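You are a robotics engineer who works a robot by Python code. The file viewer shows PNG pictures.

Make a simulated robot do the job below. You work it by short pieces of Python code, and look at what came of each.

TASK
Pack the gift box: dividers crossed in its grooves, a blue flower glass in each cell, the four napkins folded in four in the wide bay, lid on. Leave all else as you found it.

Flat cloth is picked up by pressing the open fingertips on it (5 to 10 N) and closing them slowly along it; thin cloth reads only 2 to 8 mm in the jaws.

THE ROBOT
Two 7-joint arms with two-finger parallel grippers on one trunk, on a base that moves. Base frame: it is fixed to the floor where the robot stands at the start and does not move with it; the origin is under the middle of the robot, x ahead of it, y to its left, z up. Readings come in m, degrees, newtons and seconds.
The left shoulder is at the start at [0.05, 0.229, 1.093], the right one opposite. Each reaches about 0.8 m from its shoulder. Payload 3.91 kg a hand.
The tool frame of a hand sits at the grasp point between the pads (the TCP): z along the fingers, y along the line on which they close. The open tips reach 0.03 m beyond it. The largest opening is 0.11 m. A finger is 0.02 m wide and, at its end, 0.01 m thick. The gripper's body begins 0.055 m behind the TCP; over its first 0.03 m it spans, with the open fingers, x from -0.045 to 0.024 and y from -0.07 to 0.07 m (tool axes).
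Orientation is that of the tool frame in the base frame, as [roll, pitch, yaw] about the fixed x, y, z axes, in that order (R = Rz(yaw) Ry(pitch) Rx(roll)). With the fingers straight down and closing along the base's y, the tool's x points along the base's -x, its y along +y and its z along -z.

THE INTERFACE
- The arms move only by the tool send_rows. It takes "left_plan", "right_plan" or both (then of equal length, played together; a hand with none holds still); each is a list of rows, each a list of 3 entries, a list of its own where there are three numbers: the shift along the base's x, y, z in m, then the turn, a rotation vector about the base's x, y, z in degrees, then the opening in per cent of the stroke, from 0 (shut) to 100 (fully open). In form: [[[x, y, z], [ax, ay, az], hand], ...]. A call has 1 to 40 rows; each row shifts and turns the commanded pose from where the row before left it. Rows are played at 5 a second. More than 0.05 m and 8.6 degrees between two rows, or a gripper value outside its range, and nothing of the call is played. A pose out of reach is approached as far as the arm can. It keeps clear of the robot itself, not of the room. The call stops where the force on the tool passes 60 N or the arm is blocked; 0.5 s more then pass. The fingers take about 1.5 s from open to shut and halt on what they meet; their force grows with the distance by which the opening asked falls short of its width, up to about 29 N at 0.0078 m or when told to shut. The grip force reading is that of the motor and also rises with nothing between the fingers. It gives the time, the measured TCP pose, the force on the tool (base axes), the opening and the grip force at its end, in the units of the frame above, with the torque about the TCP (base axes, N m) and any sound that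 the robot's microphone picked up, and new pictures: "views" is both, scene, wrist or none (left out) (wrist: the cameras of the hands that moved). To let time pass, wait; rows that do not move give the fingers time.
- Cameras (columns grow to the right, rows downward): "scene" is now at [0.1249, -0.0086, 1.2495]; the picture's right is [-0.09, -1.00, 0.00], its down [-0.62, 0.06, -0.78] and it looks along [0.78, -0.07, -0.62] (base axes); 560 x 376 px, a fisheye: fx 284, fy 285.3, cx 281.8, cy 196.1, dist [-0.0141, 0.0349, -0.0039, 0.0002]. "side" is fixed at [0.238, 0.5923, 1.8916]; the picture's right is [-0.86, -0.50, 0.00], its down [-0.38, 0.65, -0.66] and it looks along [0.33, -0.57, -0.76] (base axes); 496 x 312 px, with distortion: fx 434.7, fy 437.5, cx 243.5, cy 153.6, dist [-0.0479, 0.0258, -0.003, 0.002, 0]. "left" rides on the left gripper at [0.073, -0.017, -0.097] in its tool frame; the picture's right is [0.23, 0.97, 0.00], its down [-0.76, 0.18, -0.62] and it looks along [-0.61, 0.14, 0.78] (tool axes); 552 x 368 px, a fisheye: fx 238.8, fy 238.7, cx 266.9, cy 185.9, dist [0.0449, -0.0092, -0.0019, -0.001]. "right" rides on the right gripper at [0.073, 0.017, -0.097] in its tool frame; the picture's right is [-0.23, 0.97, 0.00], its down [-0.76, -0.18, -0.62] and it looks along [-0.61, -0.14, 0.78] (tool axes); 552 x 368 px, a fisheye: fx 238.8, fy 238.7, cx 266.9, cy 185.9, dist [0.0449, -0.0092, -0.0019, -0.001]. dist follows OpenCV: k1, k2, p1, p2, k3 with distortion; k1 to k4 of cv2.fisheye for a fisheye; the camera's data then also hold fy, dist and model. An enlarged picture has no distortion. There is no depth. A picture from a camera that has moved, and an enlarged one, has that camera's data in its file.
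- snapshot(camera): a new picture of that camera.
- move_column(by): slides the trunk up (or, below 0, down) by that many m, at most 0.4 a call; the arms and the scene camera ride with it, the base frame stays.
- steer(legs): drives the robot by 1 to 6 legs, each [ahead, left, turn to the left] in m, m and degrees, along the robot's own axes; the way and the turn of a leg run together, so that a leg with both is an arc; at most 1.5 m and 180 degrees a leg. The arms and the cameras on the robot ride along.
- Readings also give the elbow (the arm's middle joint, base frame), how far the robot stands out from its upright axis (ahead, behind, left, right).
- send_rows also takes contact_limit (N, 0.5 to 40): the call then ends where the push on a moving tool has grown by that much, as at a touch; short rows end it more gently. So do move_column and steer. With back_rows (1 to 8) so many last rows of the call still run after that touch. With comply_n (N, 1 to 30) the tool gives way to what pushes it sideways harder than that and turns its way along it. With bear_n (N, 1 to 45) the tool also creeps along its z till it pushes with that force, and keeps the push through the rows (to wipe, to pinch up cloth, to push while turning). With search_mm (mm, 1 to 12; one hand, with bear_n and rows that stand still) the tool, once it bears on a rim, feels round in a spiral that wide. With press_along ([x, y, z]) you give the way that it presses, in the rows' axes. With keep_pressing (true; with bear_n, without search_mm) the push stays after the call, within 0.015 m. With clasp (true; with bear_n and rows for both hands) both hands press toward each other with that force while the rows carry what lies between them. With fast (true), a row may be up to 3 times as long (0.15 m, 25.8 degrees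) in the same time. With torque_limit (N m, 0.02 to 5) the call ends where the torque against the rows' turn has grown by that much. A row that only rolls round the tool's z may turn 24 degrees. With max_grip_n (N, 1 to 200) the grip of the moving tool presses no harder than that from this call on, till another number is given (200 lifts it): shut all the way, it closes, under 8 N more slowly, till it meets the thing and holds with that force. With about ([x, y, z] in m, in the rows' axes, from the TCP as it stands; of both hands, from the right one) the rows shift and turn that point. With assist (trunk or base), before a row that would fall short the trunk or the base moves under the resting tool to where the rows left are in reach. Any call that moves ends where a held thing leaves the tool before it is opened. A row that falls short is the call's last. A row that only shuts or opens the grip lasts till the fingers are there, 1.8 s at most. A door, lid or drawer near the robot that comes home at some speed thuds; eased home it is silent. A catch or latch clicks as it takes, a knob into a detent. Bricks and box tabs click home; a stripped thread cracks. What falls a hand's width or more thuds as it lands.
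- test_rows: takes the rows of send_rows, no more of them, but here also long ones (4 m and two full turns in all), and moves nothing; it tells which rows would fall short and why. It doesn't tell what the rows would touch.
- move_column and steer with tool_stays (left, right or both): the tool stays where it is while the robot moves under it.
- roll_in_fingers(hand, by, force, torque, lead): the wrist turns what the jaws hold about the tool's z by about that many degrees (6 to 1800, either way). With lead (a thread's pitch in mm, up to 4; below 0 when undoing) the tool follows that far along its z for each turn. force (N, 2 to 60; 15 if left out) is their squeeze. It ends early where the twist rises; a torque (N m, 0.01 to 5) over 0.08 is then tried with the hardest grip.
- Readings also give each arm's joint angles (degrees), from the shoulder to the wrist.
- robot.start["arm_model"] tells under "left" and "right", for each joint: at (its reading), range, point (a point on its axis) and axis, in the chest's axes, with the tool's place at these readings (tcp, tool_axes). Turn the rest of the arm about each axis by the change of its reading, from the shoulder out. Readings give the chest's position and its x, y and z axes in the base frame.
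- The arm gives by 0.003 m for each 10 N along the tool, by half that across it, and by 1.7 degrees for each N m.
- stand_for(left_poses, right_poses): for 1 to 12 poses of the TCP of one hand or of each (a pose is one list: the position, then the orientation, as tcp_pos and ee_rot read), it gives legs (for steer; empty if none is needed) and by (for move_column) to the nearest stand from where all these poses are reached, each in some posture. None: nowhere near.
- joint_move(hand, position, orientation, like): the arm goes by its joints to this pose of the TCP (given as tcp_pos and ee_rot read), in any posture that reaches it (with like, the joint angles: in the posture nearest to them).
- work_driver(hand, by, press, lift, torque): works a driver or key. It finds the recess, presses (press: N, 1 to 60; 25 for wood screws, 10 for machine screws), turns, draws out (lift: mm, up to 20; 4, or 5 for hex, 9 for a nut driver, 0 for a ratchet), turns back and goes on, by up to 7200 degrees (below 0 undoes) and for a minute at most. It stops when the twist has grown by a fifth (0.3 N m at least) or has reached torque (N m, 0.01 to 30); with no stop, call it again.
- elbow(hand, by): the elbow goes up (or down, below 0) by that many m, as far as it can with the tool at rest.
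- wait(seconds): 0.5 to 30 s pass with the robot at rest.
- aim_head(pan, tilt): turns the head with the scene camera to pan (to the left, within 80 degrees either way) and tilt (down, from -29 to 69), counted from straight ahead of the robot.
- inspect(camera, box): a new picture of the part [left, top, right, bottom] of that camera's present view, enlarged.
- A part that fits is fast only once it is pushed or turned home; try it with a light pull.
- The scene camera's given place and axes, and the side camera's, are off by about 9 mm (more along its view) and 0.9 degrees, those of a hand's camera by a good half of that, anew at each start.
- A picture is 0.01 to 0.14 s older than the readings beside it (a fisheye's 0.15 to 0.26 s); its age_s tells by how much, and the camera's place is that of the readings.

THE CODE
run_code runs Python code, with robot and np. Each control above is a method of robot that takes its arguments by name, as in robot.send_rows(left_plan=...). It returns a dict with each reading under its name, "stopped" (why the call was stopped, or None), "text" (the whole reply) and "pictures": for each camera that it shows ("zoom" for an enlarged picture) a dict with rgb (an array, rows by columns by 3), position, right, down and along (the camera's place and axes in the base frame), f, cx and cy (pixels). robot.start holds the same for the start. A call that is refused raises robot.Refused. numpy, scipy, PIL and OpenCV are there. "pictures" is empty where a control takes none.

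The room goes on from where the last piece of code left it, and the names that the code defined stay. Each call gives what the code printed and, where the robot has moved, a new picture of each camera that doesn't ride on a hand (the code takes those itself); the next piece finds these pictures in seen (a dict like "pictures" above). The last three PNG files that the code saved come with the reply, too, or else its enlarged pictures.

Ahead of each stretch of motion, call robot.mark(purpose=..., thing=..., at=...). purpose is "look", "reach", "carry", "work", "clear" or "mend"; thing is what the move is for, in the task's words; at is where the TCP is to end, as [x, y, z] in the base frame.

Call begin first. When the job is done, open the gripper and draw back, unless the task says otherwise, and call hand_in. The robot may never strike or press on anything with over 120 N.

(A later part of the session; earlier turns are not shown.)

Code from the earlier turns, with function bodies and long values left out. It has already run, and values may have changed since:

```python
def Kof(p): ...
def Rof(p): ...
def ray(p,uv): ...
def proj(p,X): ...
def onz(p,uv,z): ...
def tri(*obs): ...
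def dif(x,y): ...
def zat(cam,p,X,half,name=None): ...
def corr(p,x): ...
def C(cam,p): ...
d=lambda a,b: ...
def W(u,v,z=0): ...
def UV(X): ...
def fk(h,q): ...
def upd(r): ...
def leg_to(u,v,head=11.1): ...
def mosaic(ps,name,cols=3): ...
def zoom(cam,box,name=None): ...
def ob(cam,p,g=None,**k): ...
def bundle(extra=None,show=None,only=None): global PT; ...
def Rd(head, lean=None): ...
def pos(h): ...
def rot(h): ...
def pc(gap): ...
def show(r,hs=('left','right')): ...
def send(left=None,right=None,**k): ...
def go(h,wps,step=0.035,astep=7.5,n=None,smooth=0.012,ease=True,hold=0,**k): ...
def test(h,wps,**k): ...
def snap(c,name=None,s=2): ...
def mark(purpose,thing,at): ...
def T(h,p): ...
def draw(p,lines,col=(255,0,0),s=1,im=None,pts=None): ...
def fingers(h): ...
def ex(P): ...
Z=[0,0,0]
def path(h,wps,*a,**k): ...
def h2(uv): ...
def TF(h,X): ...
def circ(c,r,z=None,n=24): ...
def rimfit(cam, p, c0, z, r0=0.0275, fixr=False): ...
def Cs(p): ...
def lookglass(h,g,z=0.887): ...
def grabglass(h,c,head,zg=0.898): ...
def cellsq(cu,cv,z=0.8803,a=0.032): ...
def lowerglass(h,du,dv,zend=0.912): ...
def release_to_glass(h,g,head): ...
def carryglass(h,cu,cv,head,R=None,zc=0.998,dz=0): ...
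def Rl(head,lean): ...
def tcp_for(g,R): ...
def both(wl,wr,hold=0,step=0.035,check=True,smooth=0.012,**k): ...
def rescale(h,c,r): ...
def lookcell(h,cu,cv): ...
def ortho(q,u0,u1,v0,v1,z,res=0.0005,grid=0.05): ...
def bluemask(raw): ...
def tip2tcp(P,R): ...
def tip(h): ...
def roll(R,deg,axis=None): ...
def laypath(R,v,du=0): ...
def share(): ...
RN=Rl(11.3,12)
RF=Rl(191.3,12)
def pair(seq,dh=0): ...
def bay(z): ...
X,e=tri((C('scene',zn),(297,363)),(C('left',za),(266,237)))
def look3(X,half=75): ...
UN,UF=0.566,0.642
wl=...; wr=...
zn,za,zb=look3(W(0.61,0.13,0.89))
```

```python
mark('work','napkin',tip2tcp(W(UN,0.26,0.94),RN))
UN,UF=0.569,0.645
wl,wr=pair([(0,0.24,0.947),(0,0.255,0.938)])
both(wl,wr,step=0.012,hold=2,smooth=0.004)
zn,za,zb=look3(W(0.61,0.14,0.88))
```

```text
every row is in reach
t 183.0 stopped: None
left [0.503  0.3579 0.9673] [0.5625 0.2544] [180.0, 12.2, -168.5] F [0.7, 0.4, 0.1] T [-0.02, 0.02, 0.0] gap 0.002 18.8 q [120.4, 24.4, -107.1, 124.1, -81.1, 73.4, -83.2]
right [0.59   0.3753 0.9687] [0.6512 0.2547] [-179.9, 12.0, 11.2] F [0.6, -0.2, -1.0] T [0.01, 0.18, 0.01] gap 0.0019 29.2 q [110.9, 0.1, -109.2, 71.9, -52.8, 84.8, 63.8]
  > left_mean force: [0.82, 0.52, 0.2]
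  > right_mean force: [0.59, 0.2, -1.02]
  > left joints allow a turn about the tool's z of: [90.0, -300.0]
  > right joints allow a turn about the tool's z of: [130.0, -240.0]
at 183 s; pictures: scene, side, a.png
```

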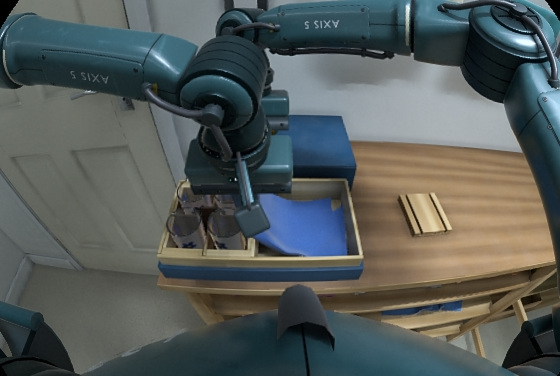

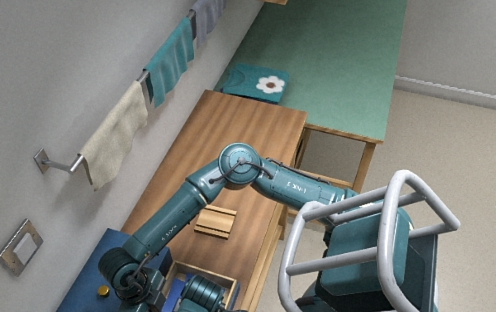

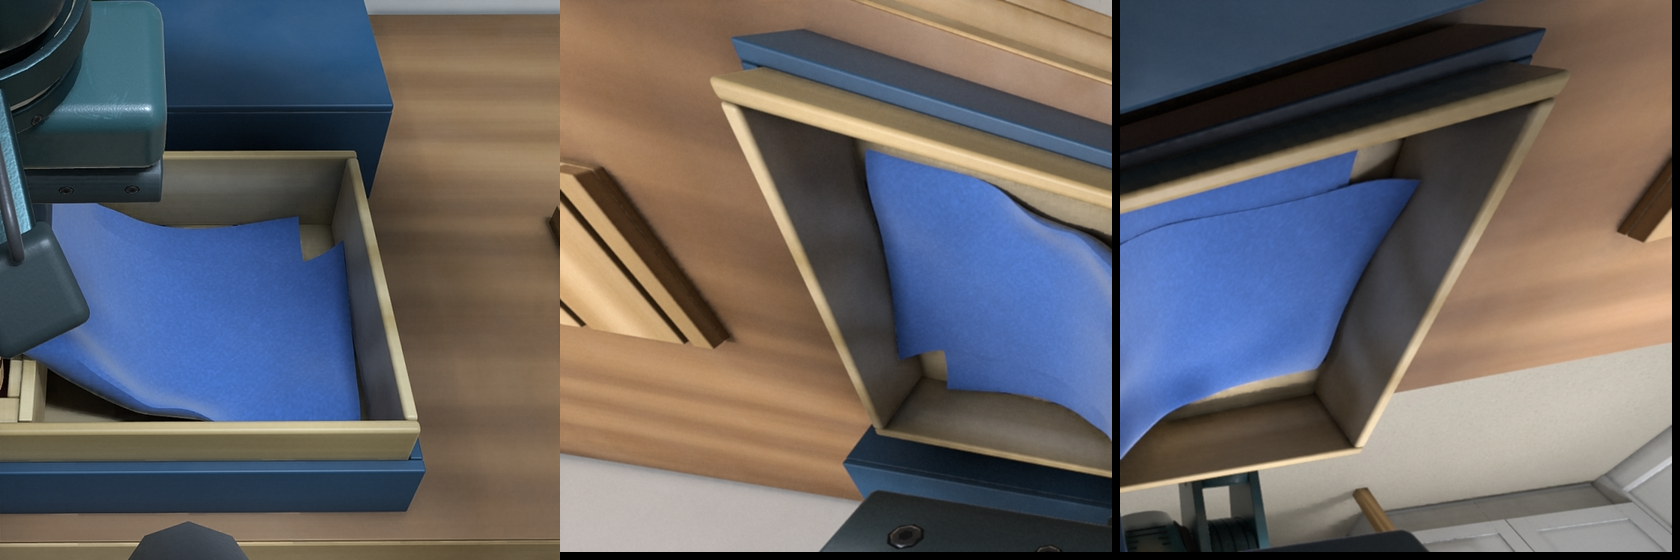

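```python
print(UV(onz(C('left',za),[(307,152),(341,358),(388,388)],0.829)),UV(onz(C('scene',zn),[(297,217),(342,241)],0.829)))
mark('work','napkin',tip2tcp(W(0.576,0.139,0.84),RN))
UN,UF=0.575,0.651
wl,wr=pair([(-0.003,0.232,0.932),(0,0.19,0.902),(0,0.157,0.868),(0,0.140,0.843)])
both(wl,wr,step=0.012,hold=2,smooth=0.004)
zn,za,zb=look3(W(0.61,0.165,0.85))
```

```text
[[0.5542 0.0984 0.829 ]
 [0.6759 0.0819 0.829 ]
 [0.6951 0.109  0.829 ]] [[0.6938 0.109  0.829 ]
 [0.6757 0.0857 0.829 ]]
every row is in reach
t 186.7 stopped: None
left [0.5313 0.2473 0.8724] [0.569  0.1404] [180.0, 12.2, -168.5] F [0.5, 0.4, 0.2] T [-0.04, 0.05, -0.01] gap 0.002 19.3 q [108.1, -0.3, -112.2, 106.2, -90.3, 67.2, -73.7]
right [0.6179 0.2642 0.8738] [0.6572 0.1403] [-180.0, 12.0, 11.3] F [1.0, 0.4, -0.6] T [-0.06, 0.2, 0.0] gap 0.0019 28.3 q [105.6, 17.0, -118.3, 87.3, -61.7, 73.9, 58.9]
  > left_mean force: [0.71, 0.48, -0.14]
  > right_mean force: [0.74, 0.26, -0.63]
  > left joints allow a turn about the tool's z of: [90.0, -250.0]
  > right joints allow a turn about the tool's z of: [130.0, -230.0]
at 187 s; pictures: scene, side, a.png
```

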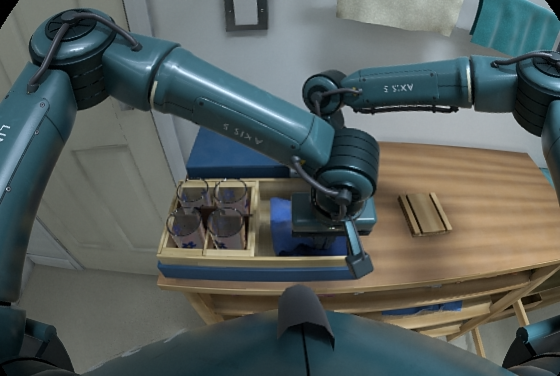

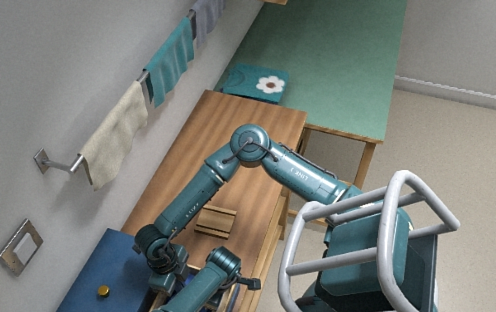

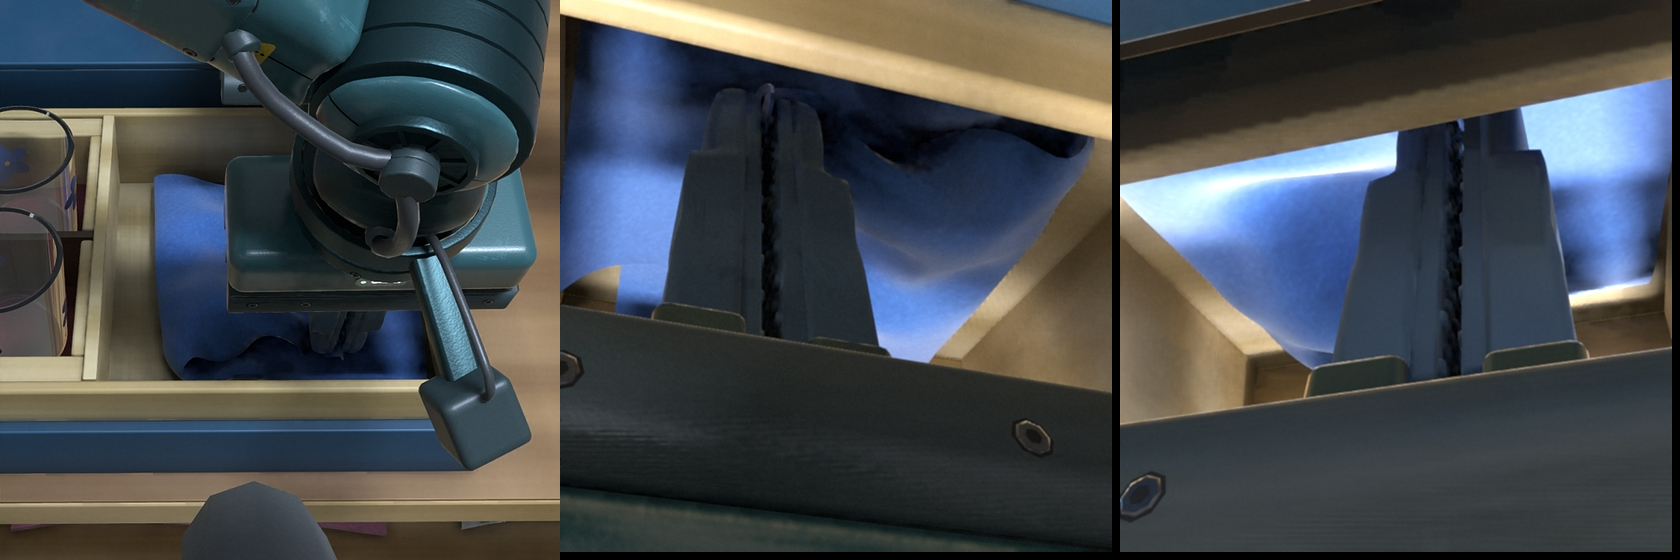

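```python
mark('clear','napkin',tip2tcp(W(0.56,0.13,0.95),RN))
def pairg(seq): return [(tip2tcp(W(UN+du,v,z),RN),RN,pc(gp)) for du,v,z,gp in seq],[(tip2tcp(W(UF+du,v,z+0.001),RF),RF,pc(gp)) for du,v,z,gp in seq]
wl,wr=pairg([(0,0.134,0.839,0)]); both(wl,wr,step=0.01,check=False)
sh=[float(x) for x in W(0,-0.0035,0)]
rows=[[sh,Z,pc(x)] for x in (0.009,0.016,0.023,0.03)]+[[Z,Z,pc(0.03)]]
send(left=rows,right=rows)
wl=[pos('left')+[0,0,0.03],pos('left')+[0,0,0.07],(tip2tcp(W(0.56,0.34,1.0),Rd(30)),Rd(30))]
wr=[pos('right')+[0,0,0.03],pos('right')+[0,0,0.07],(tip2tcp(W(0.66,0.03,0.94),Rl(191.3,5)),Rl(191.3,5))]
both([wl[0],wl[1]],[wr[0],wr[1]],step=0.015,hold=2)
zn,za,zb=look3(W(0.61,0.165,0.84),60)
```

```text
t 187.4 stopped: None
left [0.5325 0.2412 0.8683] [0.569  0.1342] [-180.0, 11.7, -169.0] F [0.5, 0.5, 0.2] T [-0.06, 0.03, -0.01] gap 0.002 18.5 q [107.3, -1.4, -112.2, 104.7, -90.0, 67.1, -74.6]
right [0.6195 0.2578 0.8695] [0.6575 0.1337] [180.0, 12.0, 11.2] F [0.4, 0.3, -0.4] T [-0.05, 0.11, 0.01] gap 0.0019 28.8 q [105.3, 18.0, -118.7, 87.9, -62.2, 73.4, 58.5]
  > left joints allow a turn about the tool's z of: [90.0, -250.0]
  > right joints allow a turn about the tool's z of: [130.0, -230.0]
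t 188.4 stopped: None
left [0.5348 0.229  0.8686] [0.5689 0.1218] [179.9, 11.7, -168.9] F [-0.9, 2.5, 0.0] T [-0.08, 0.04, -0.04] gap 0.0291 0.1 q [106.8, -3.6, -111.6, 102.2, -89.4, 67.7, -74.9]
right [0.6222 0.2462 0.8695] [0.658  0.1218] [-179.9, 12.0, 11.3] F [1.4, 2.5, -1.0] T [-0.08, 0.14, 0.03] gap 0.0294 0.0 q [105.6, 20.0, -119.1, 89.0, -62.7, 73.4, 57.7]
  > left joints allow a turn about the tool's z of: [90.0, -250.0]
  > right joints allow a turn about the tool's z of: [130.0, -230.0]
every row is in reach
t 190.1 stopped: None
left [0.5344 0.2272 0.9388] [0.5681 0.1201] [-180.0, 11.7, -169.0] F [0.3, 0.4, 0.0] T [-0.07, 0.06, -0.02] gap 0.0296 0.0 q [113.7, -1.1, -104.6, 102.4, -81.1, 73.3, -79.0]
right [0.6228 0.2441 0.9396] [0.6581 0.1196] [-179.9, 12.0, 11.2] F [1.0, 0.4, -1.1] T [-0.05, 0.16, 0.02] gap 0.0297 0.0 q [112.0, 21.5, -115.0, 89.2, -58.1, 81.0, 57.5]
  > left_mean force: [0.14, 0.38, 0.22]
  > right_mean force: [1.22, 0.21, -0.84]
  > left joints allow a turn about the tool's z of: [90.0, -270.0]
  > right joints allow a turn about the tool's z of: [130.0, -230.0]
at 190 s; pictures: scene, side, a.png
```

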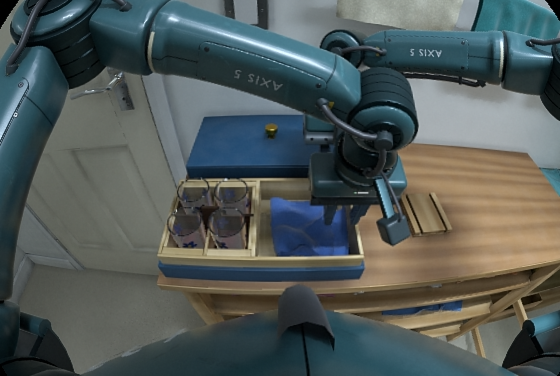

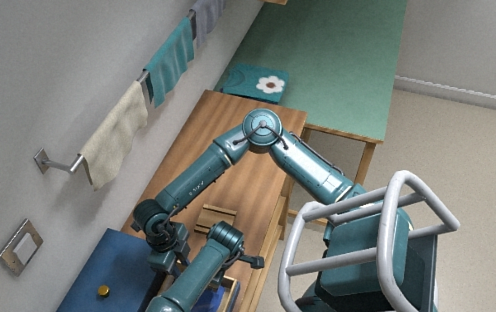

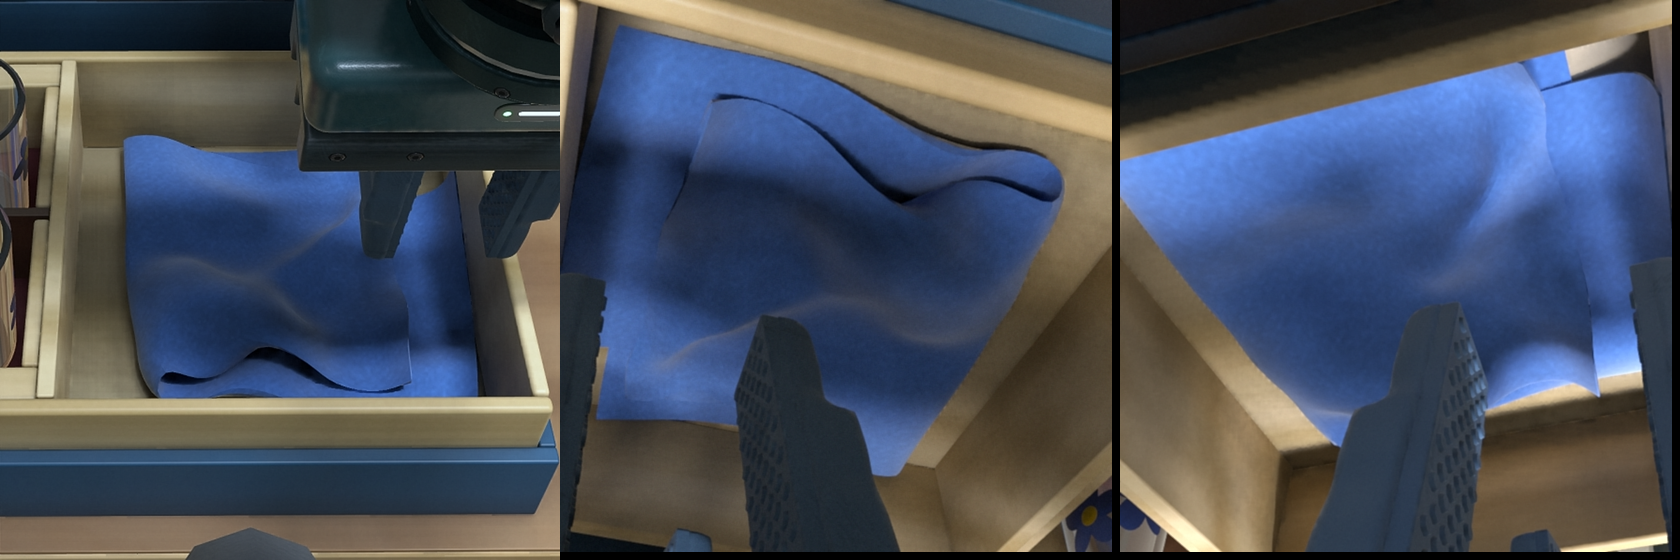

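```python
mark('clear','napkin',W(0.60,-0.12,1.0))
wr=[(W(0.67,0.02,0.97),Rl(180,5)),(W(0.62,-0.12,1.0),Rd(100),pc(0.03))]
wr=[(W(0.67,0.03,0.965),Rl(195,6)),(W(0.62,-0.10,1.0),Rd(300))]
test('right',wr); go('right',wr,hold=1)
S15=snap('scene'); La=snap('left'); zn=zat('scene',S15,W(0.61,0.165,0.84),60); za=zat('left',La,W(0.61,0.165,0.84),85)
i1=ortho(C('scene',zn),0.52,0.71,0.07,0.26,0.833,res=0.00035,grid=0.02)[0]; i2=ortho(C('left',za),0.52,0.71,0.07,0.26,0.833,res=0.00035,grid=0.02)[0]
mosaic([i1,i2,zn,za],'a',2)
```

```text
every row is in reach
t 194.9 stopped: None
right [0.6273 0.0218 1.    ] [ 0.6198 -0.0994] [179.7, 0.1, 120.0] F [0.4, -0.2, -0.4] T [0.01, 0.04, 0.01] gap 0.0297 0.0 q [120.8, 64.0, -109.5, 110.7, -75.0, 93.1, -64.5]
  > right joints allow a turn about the tool's z of: [240.0, -100.0]
at 195 s; pictures: scene, side, a.png
```

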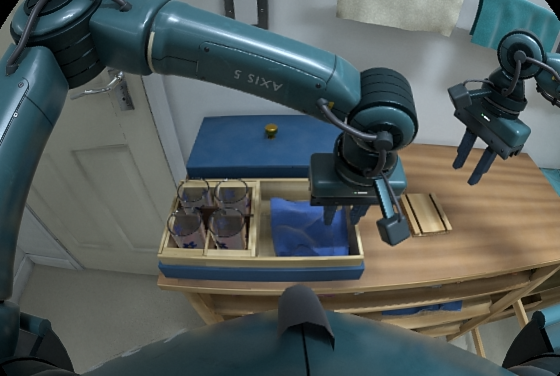

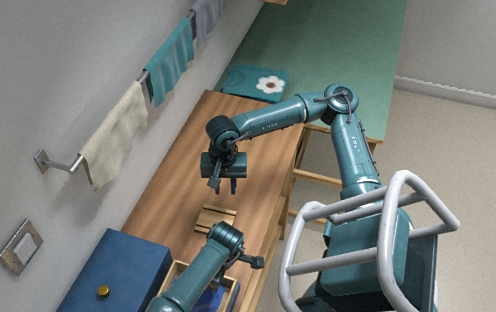

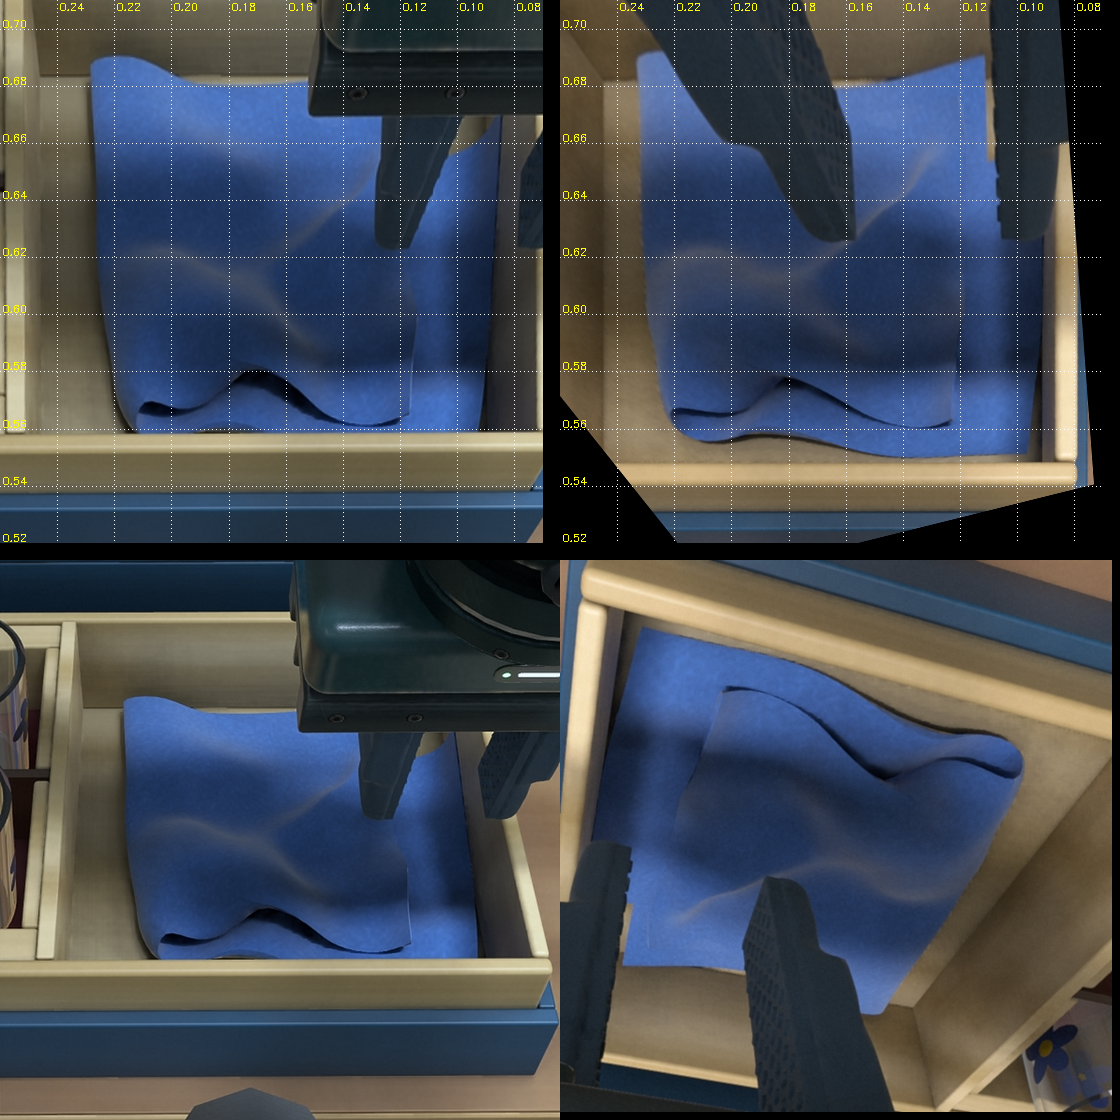

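```python
RS=Rd(-78.7)
mark('mend','napkin',tip2tcp(W(0.645,0.106,0.832),RS))
wl=[W(0.56,0.17,0.99),(W(0.56,0.42,1.02),Rd(45),pc(0.05))]
wr=[(W(0.63,-0.08,0.99),None,pc(0.02)),(tip2tcp(W(0.645,0.08,0.93),RS),RS,0),(tip2tcp(W(0.645,0.107,0.895),RS),RS,0)]
both(wl,wr,hold=2)
Ra=snap('right'); S15=snap('scene'); zb=zat('right',Ra,W(0.62,0.14,0.84),95); zn=zat('scene',S15,W(0.61,0.15,0.85),60)
i1=ortho(C('right',zb),0.52,0.71,0.07,0.26,0.833,res=0.00035,grid=0.02)[0]; i2=ortho(C('scene',zn),0.52,0.71,0.07,0.26,0.833,res=0.00035,grid=0.02)[0]
mosaic([i1,i2,draw(C('right',zb),[bay(0.883)]),zn],'a',2)
```

```text
every row is in reach
t 197.9 stopped: None
left [0.4693 0.5203 1.0191] [0.5607 0.4202] [180.0, 0.1, -135.1] F [0.2, 0.2, 0.0] T [-0.04, 0.03, 0.0] gap 0.0496 0.0 q [125.4, 57.5, -106.5, 124.5, -67.1, 91.0, -81.3]
right [0.6123 0.2286 0.9242] [0.6449 0.1064] [-179.9, 0.3, 101.7] F [0.7, 0.3, -0.5] T [-0.06, 0.08, 0.01] gap 0.0 20.2 q [109.8, 28.8, -110.8, 103.7, -75.3, 76.1, -21.3]
  > left_mean force: [0.01, 0.71, 0.3]
  > right_mean force: [0.67, 0.36, -0.61]
  > left joints allow a turn about the tool's z of: [90.0, -260.0]
  > right joints allow a turn about the tool's z of: [210.0, -150.0]
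at 198 s; pictures: scene, side, a.png
```

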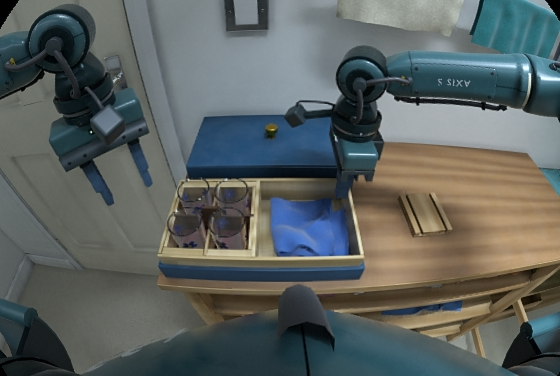

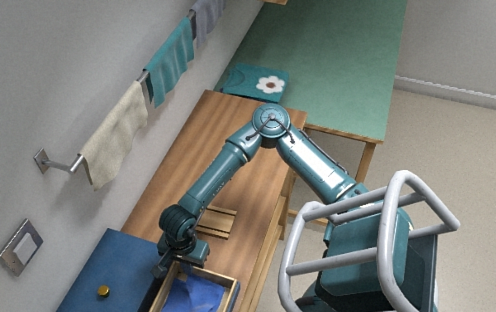

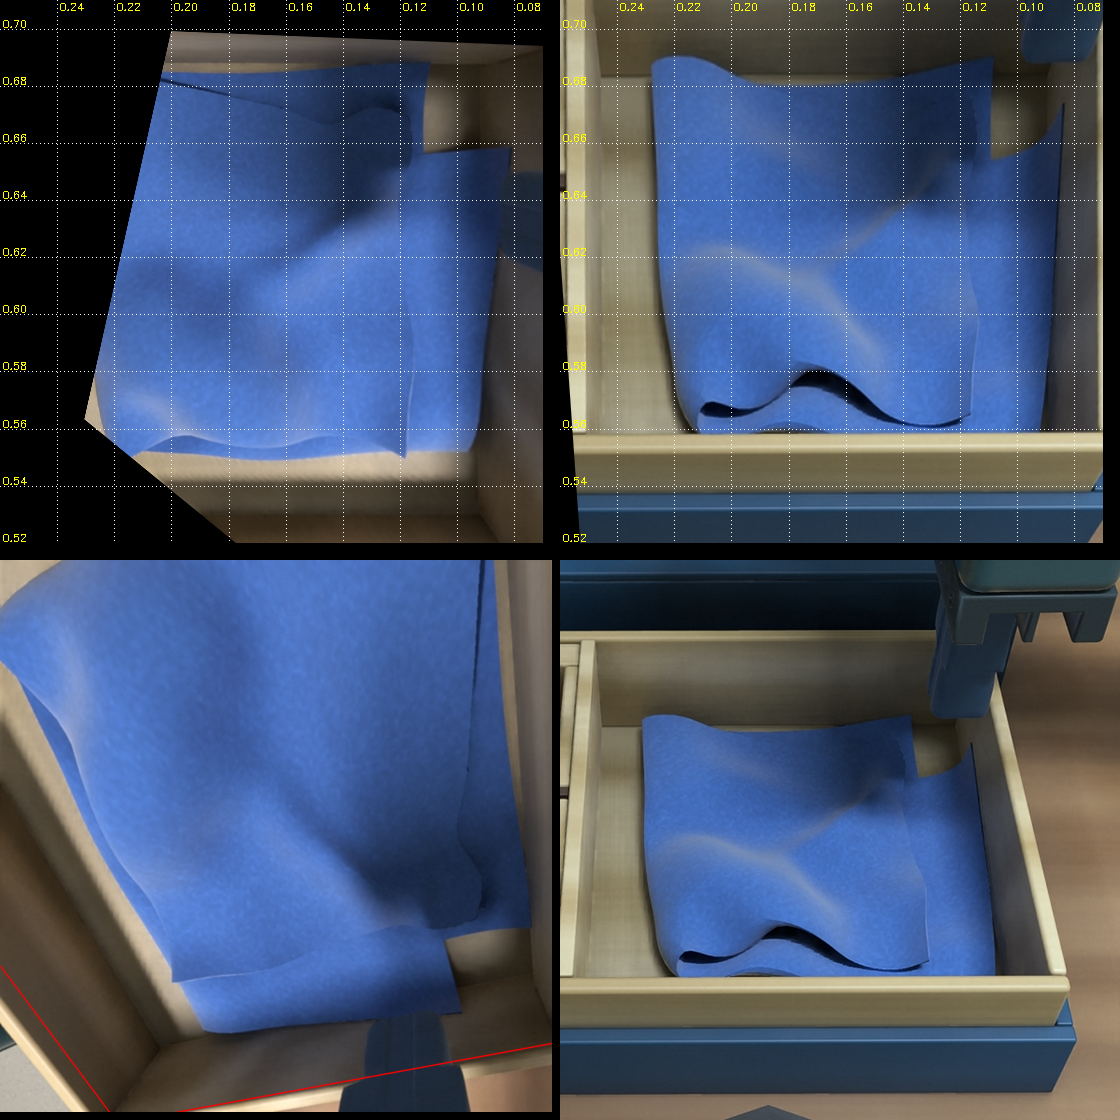

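```python
r=go('right',[tip2tcp(W(0.641,0.1068,0.86),RS),tip2tcp(W(0.641,0.1068,0.824),RS)],step=0.006,contact_limit=3,ease=False,smooth=0.002)
print(tip('right')); assert tip('right')[2]<0.838
sh=[float(x) for x in W(0.004,0.0012,0)]
r=send(right=[[Z,Z,0]]*2+[[sh,Z,0]]*5+[[Z,Z,0]],bear_n=4)
print(tip('right'))
go('right',[pos('right')+[0,0,0.03],pos('right')+W(-0.02,0.004,0.06)],step=0.02,hold=2)
def baypic():
    Ra=snap('right'); S15=snap('scene'); zb=zat('right',Ra,W(0.62,0.14,0.84),95); zn=zat('scene',S15,W(0.61,0.15,0.85),60)
    i1=ortho(C('right',zb),0.52,0.71,0.07,0.26,0.833,res=0.00035,grid=0.02)[0]; i2=ortho(C('scene',zn),0.52,0.71,0.07,0.26,0.833,res=0.00035,grid=0.02)[0]
    mosaic([i1,i2,zb,zn],'a',2)
baypic()
```

```text
t 201.2 stopped: stopped in row 12 (right hand): the force on the tool changed by as much as was asked; the commanded pose now lies on the row's line, as far along as the tool got
right [0.6088 0.2283 0.8637] [0.6414 0.1068] [-179.9, 0.2, 101.3] F [0.6, 0.0, -0.6] T [0.01, 0.08, 0.02] gap 0.0 20.9 q [104.3, 27.7, -115.1, 104.1, -81.5, 69.7, -18.6]
  > right joints allow a turn about the tool's z of: [200.0, -150.0]
[0.6413 0.1067 0.8337]
t 203.3 stopped: None
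right [0.6262 0.2372 0.8612] [0.6602 0.1122] [-179.8, 0.2, 101.3] F [-1.5, -0.7, 3.8] T [0.02, 0.03, 0.02] gap 0.0 20.9 q [102.9, 25.6, -114.4, 98.9, -80.7, 70.2, -21.5]
  > right joints allow a turn about the tool's z of: [210.0, -150.0]
[0.66   0.1121 0.8312]
t 204.6 stopped: None
right [0.6061 0.2377 0.9192] [0.6405 0.1166] [-179.9, 0.2, 101.3] F [0.8, -0.2, -0.5] T [0.02, 0.1, 0.0] gap 0.0 20.5 q [108.9, 27.6, -110.3, 104.0, -76.0, 75.7, -19.0]
  > left_mean force: [0.05, 0.24, -0.08]
  > right_mean force: [0.44, -0.22, -0.36]
  > right joints allow a turn about the tool's z of: [210.0, -150.0]
at 205 s; pictures: scene, side, a.png
```

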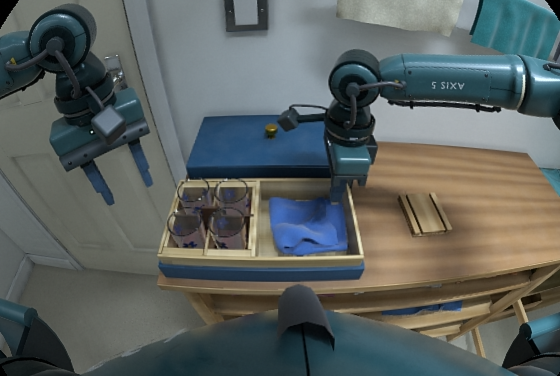

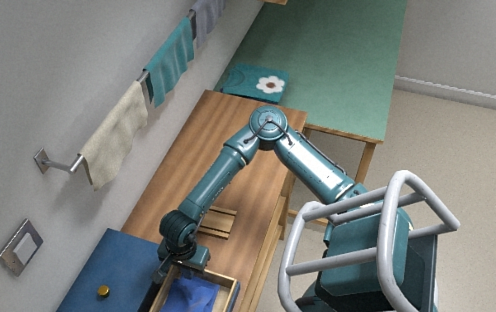

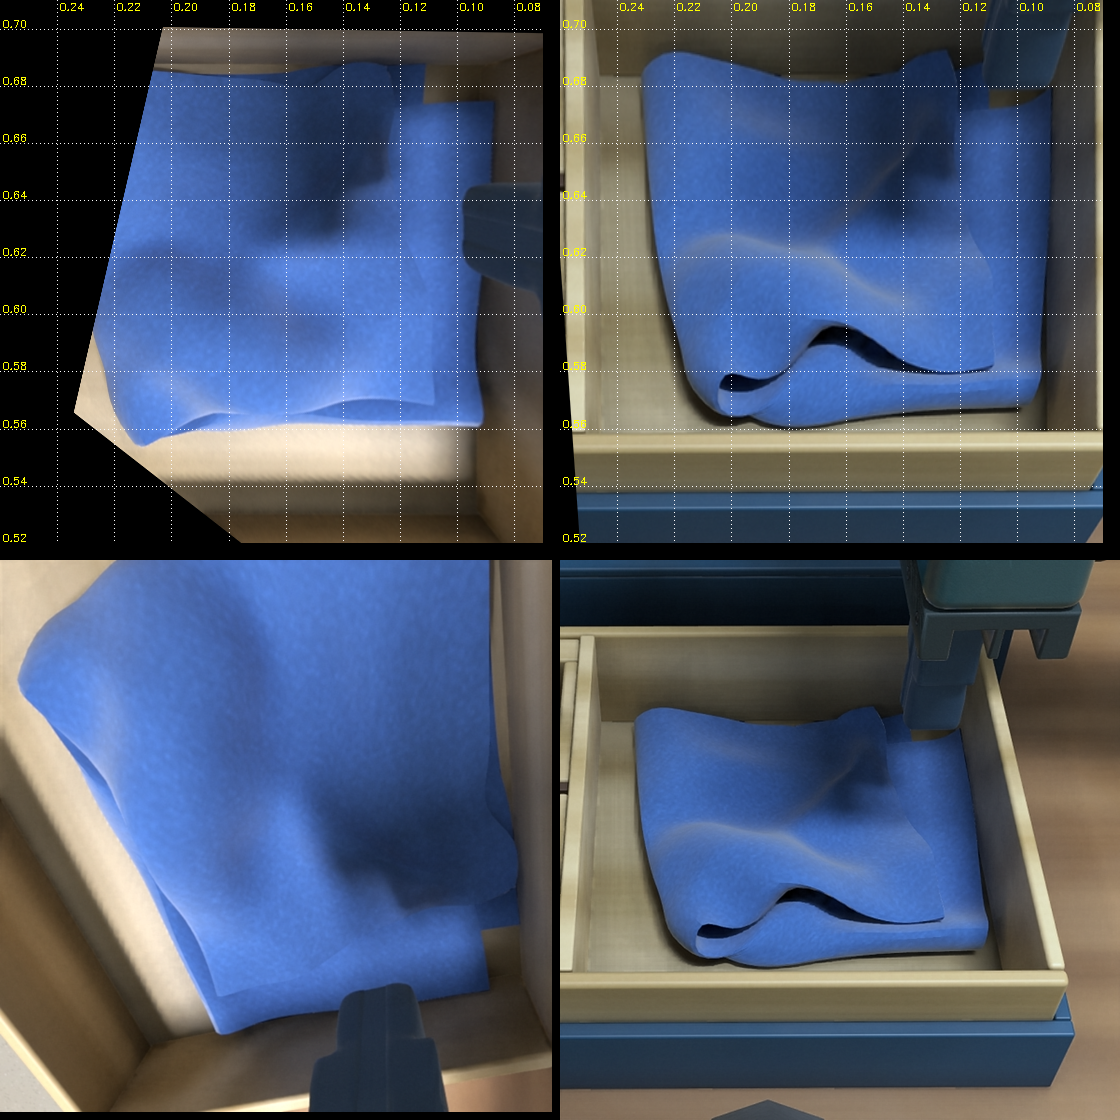

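```python
mark('work','napkin',tip2tcp(W(0.657,0.122,0.834),RS))
go('right',[tip2tcp(W(0.660,0.140,0.87),RS),tip2tcp(W(0.660,0.140,0.85),RS)],step=0.02)
r=go('right',[tip2tcp(W(0.660,0.140,0.826),RS)],step=0.005,contact_limit=2,ease=False)
print(tip('right'))
sh=[float(x) for x in W(-0.001,-0.0036,0)]
r=send(right=[[Z,Z,0]]*1+[[sh,Z,0]]*5+[[Z,Z,0]],bear_n=3)
print(tip('right'))
go('right',[pos('right')+[0,0,0.03],pos('right')+W(-0.015,-0.005,0.07)],step=0.02,hold=2)
baypic()
```

```text
t 205.9 stopped: None
right [0.6212 0.2646 0.8797] [0.6605 0.1401] [-179.8, 0.2, 101.3] F [0.4, 0.0, -0.3] T [0.01, 0.04, 0.02] gap 0.0 21.4 q [103.5, 21.7, -111.6, 96.8, -78.9, 72.7, -19.7]
  > right joints allow a turn about the tool's z of: [210.0, -150.0]
t 207.5 stopped: stopped in row 5 (right hand): the force on the tool changed by as much as was asked; the commanded pose now lies on the row's line, as far along as the tool got
right [0.621  0.2645 0.8626] [0.6603 0.14  ] [-179.9, 0.3, 101.3] F [0.7, -0.5, 1.0] T [0.0, 0.04, 0.01] gap 0.0 20.7 q [102.6, 21.1, -113.4, 96.5, -79.9, 70.6, -19.4]
  > right joints allow a turn about the tool's z of: [210.0, -150.0]
[0.6603 0.1398 0.8326]
t 209.2 stopped: None
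right [0.619  0.2465 0.862 ] [0.6549 0.1227] [179.8, -0.1, 101.4] F [0.1, 1.9, 3.7] T [0.01, 0.05, 0.01] gap 0.0 21.4 q [103.0, 24.6, -114.0, 99.9, -81.0, 69.9, -19.6]
  > right joints allow a turn about the tool's z of: [200.0, -150.0]
[0.655  0.1228 0.832 ]
t 210.6 stopped: None
right [0.605  0.2376 0.9306] [0.6394 0.1167] [180.0, 0.0, 101.3] F [0.5, 0.0, -0.3] T [0.0, 0.06, 0.01] gap 0.0 20.7 q [109.9, 28.0, -109.2, 104.2, -75.0, 76.8, -19.1]
  > left_mean force: [0.16, 0.37, 0.05]
  > right_mean force: [0.42, -0.11, -0.12]
  > right joints allow a turn about the tool's z of: [210.0, -150.0]
at 211 s; pictures: scene, side, a.png
```

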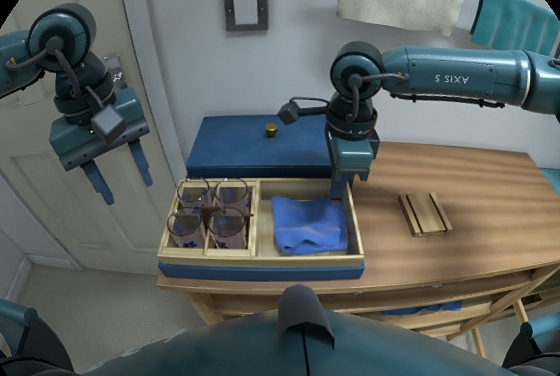

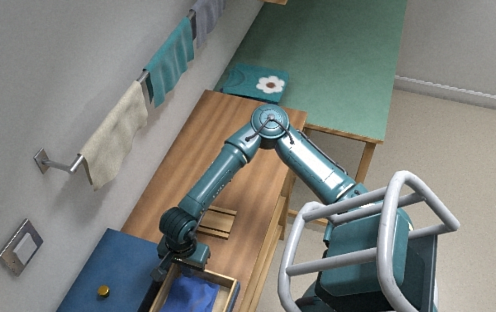

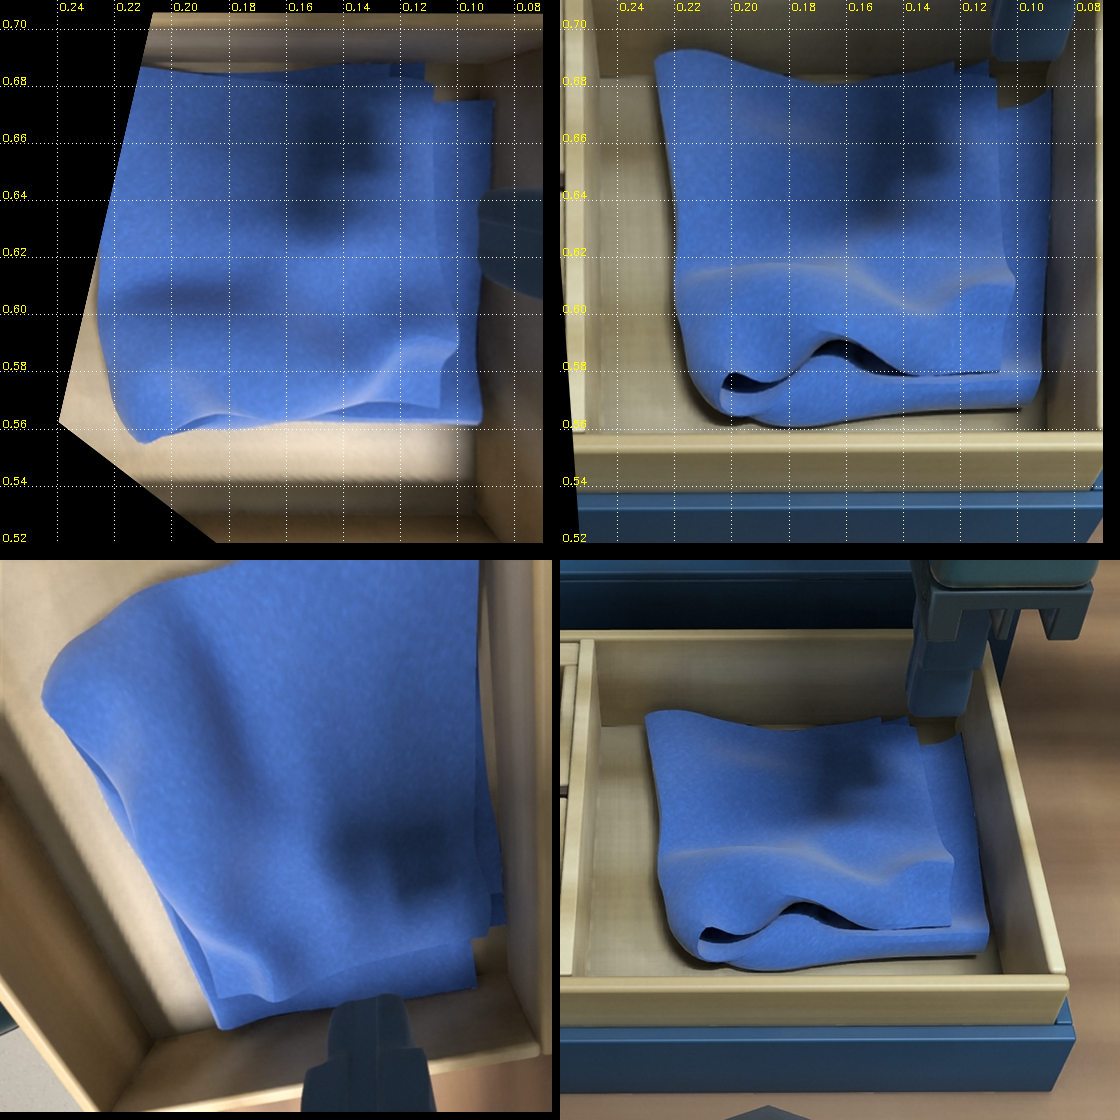

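```python
a=zoom('scene',[330,0,390,45]); b=zoom('scene',[430,0,500,55]); c=zoom('scene',[280,195,340,255]); e=zoom('side',[75,150,115,195]); f=zoom('side',[135,60,185,110]); g_=zoom('scene',[380,290,470,330])
mosaic([a,b,c,e,f,g_],'a',3)
```

```text
at 211 s; pictures: a.png
```

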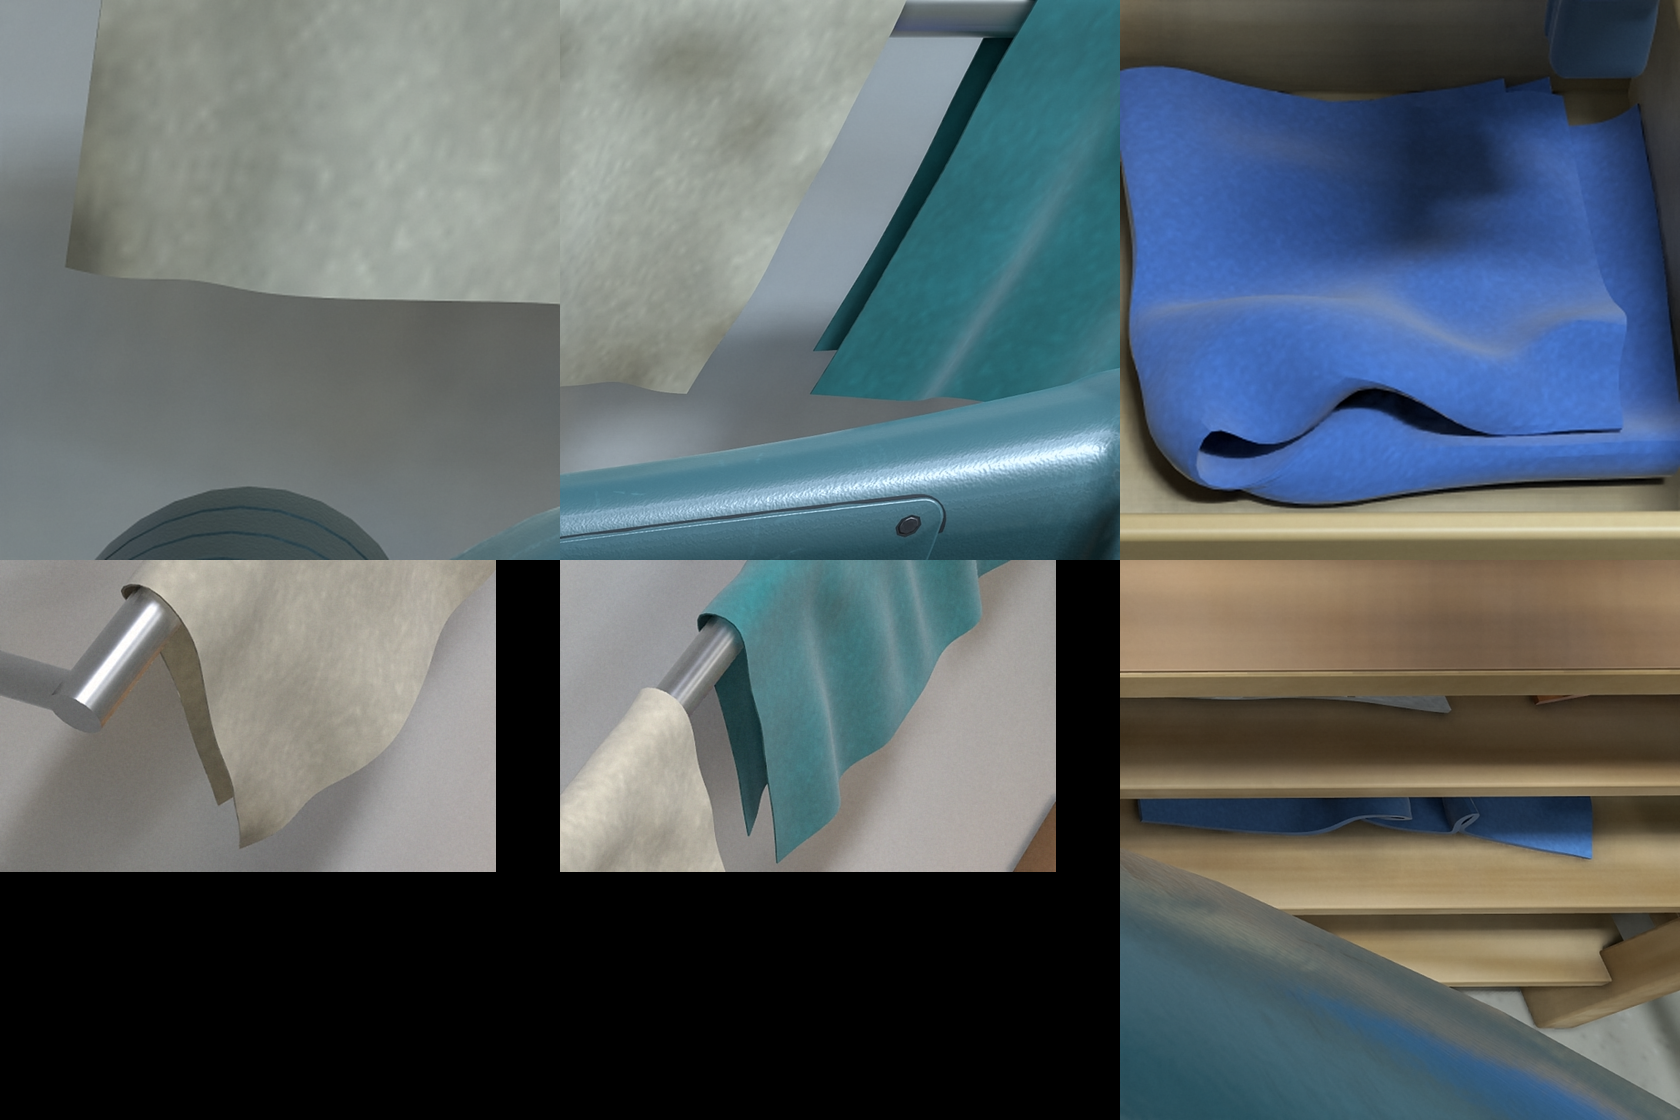

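```python
before=zoom('side',[75,120,155,200]); RT=Rl(11.1,75)
mark('reach','napkin on the rail',tip2tcp(W(0.835,0.03,1.165),RT))
wr=[W(0.63,0.08,0.98),(tip2tcp(W(0.70,0.03,1.09),Rl(5,55)),Rl(5,55)),(tip2tcp(W(0.785,0.03,1.165),RT),RT)]
t=robot.test_rows(right_plan=path('right',wr+[tip2tcp(W(0.85,0.03,1.165),RT)]))['text']; print(t); assert t.startswith('every')
go('right',wr,hold=2)
Rb=snap('right'); zs=zoom('side',[75,120,175,220]); S16=snap('scene'); zn=zoom('scene',[320,0,470,110])
mosaic([Rb,zs,zn],'a',3)
```

```text
every row is in reach
t 215.6 stopped: None
right [0.7366 0.1749 1.1733] [0.7565 0.0298] [-178.8, 74.9, -167.6] F [-4.5, -2.0, -0.9] T [0.1, -0.31, 0.15] gap 0.0 21.0 q [131.9, 46.0, -113.0, 119.1, -137.0, 64.9, -91.5]
  > left_mean force: [0.02, 0.29, -0.03]
  > right_mean force: [-4.29, -1.83, -0.97]
  > right joints allow a turn about the tool's z of: [310.0, -100.0]
at 216 s; pictures: scene, side, a.png
```

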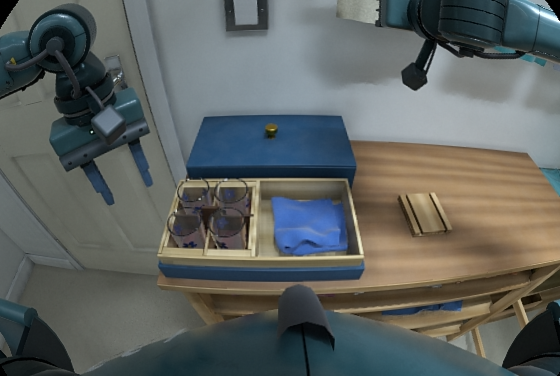

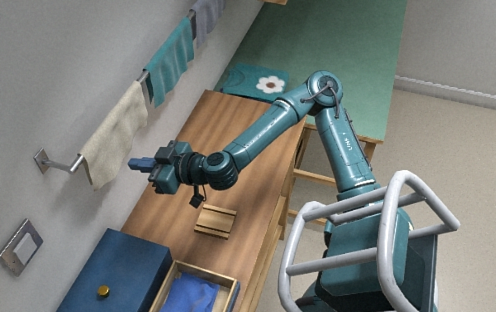

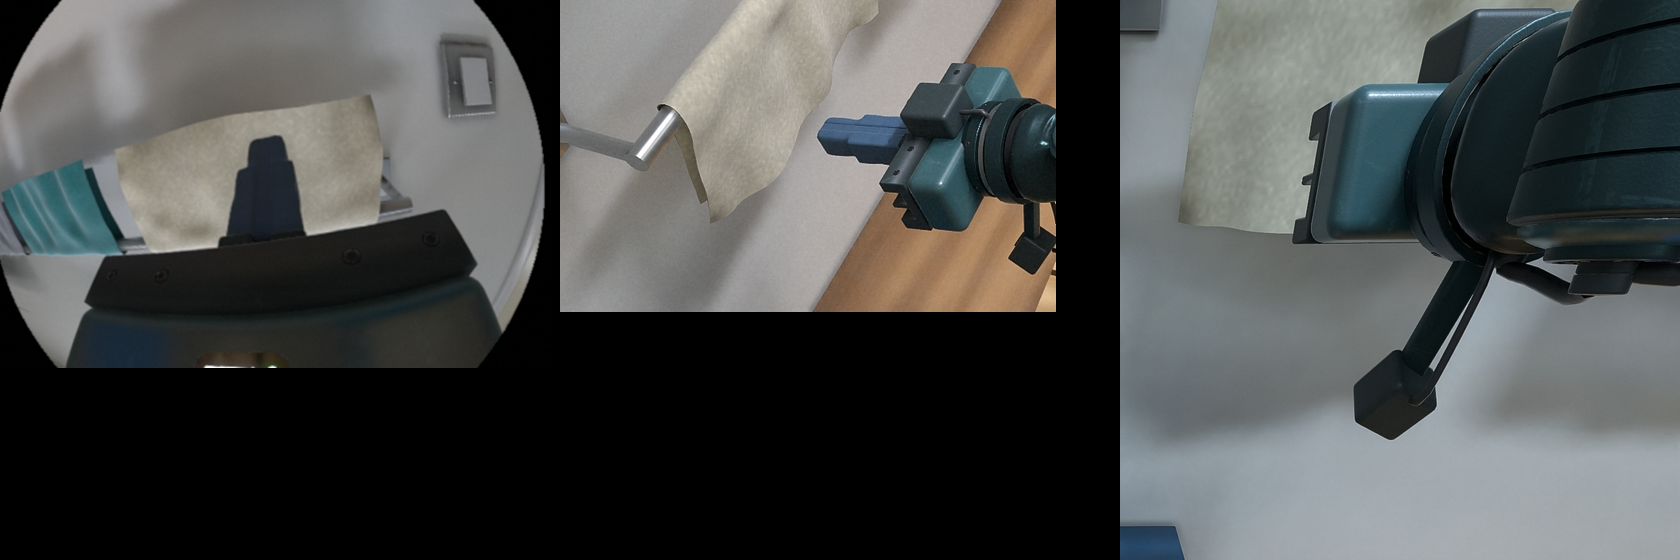

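```python
r=send(right=[[[float(x) for x in W(0.004,0,0)],Z,0]]*14,contact_limit=2)
print(tip('right'))
Rb2=snap('right'); zs2=zoom('side',[75,120,175,220]); zb=zoom('right',[180,60,360,240])
mosaic([Rb2,zs2,dif(zs,zs2),zb],'a',2)
```

```text
t 218.8 stopped: None
right [0.7907 0.1866 1.1734] [0.8118 0.0309] [-178.7, 74.8, -167.5] F [-4.6, -2.4, -1.3] T [0.12, -0.35, 0.21] gap 0.0 20.8 q [127.4, 41.3, -112.9, 107.1, -137.8, 58.6, -94.5]
  > right joints allow a turn about the tool's z of: [310.0, -100.0]
[0.8408 0.0309 1.1655]
at 219 s; pictures: scene, side, a.png
```

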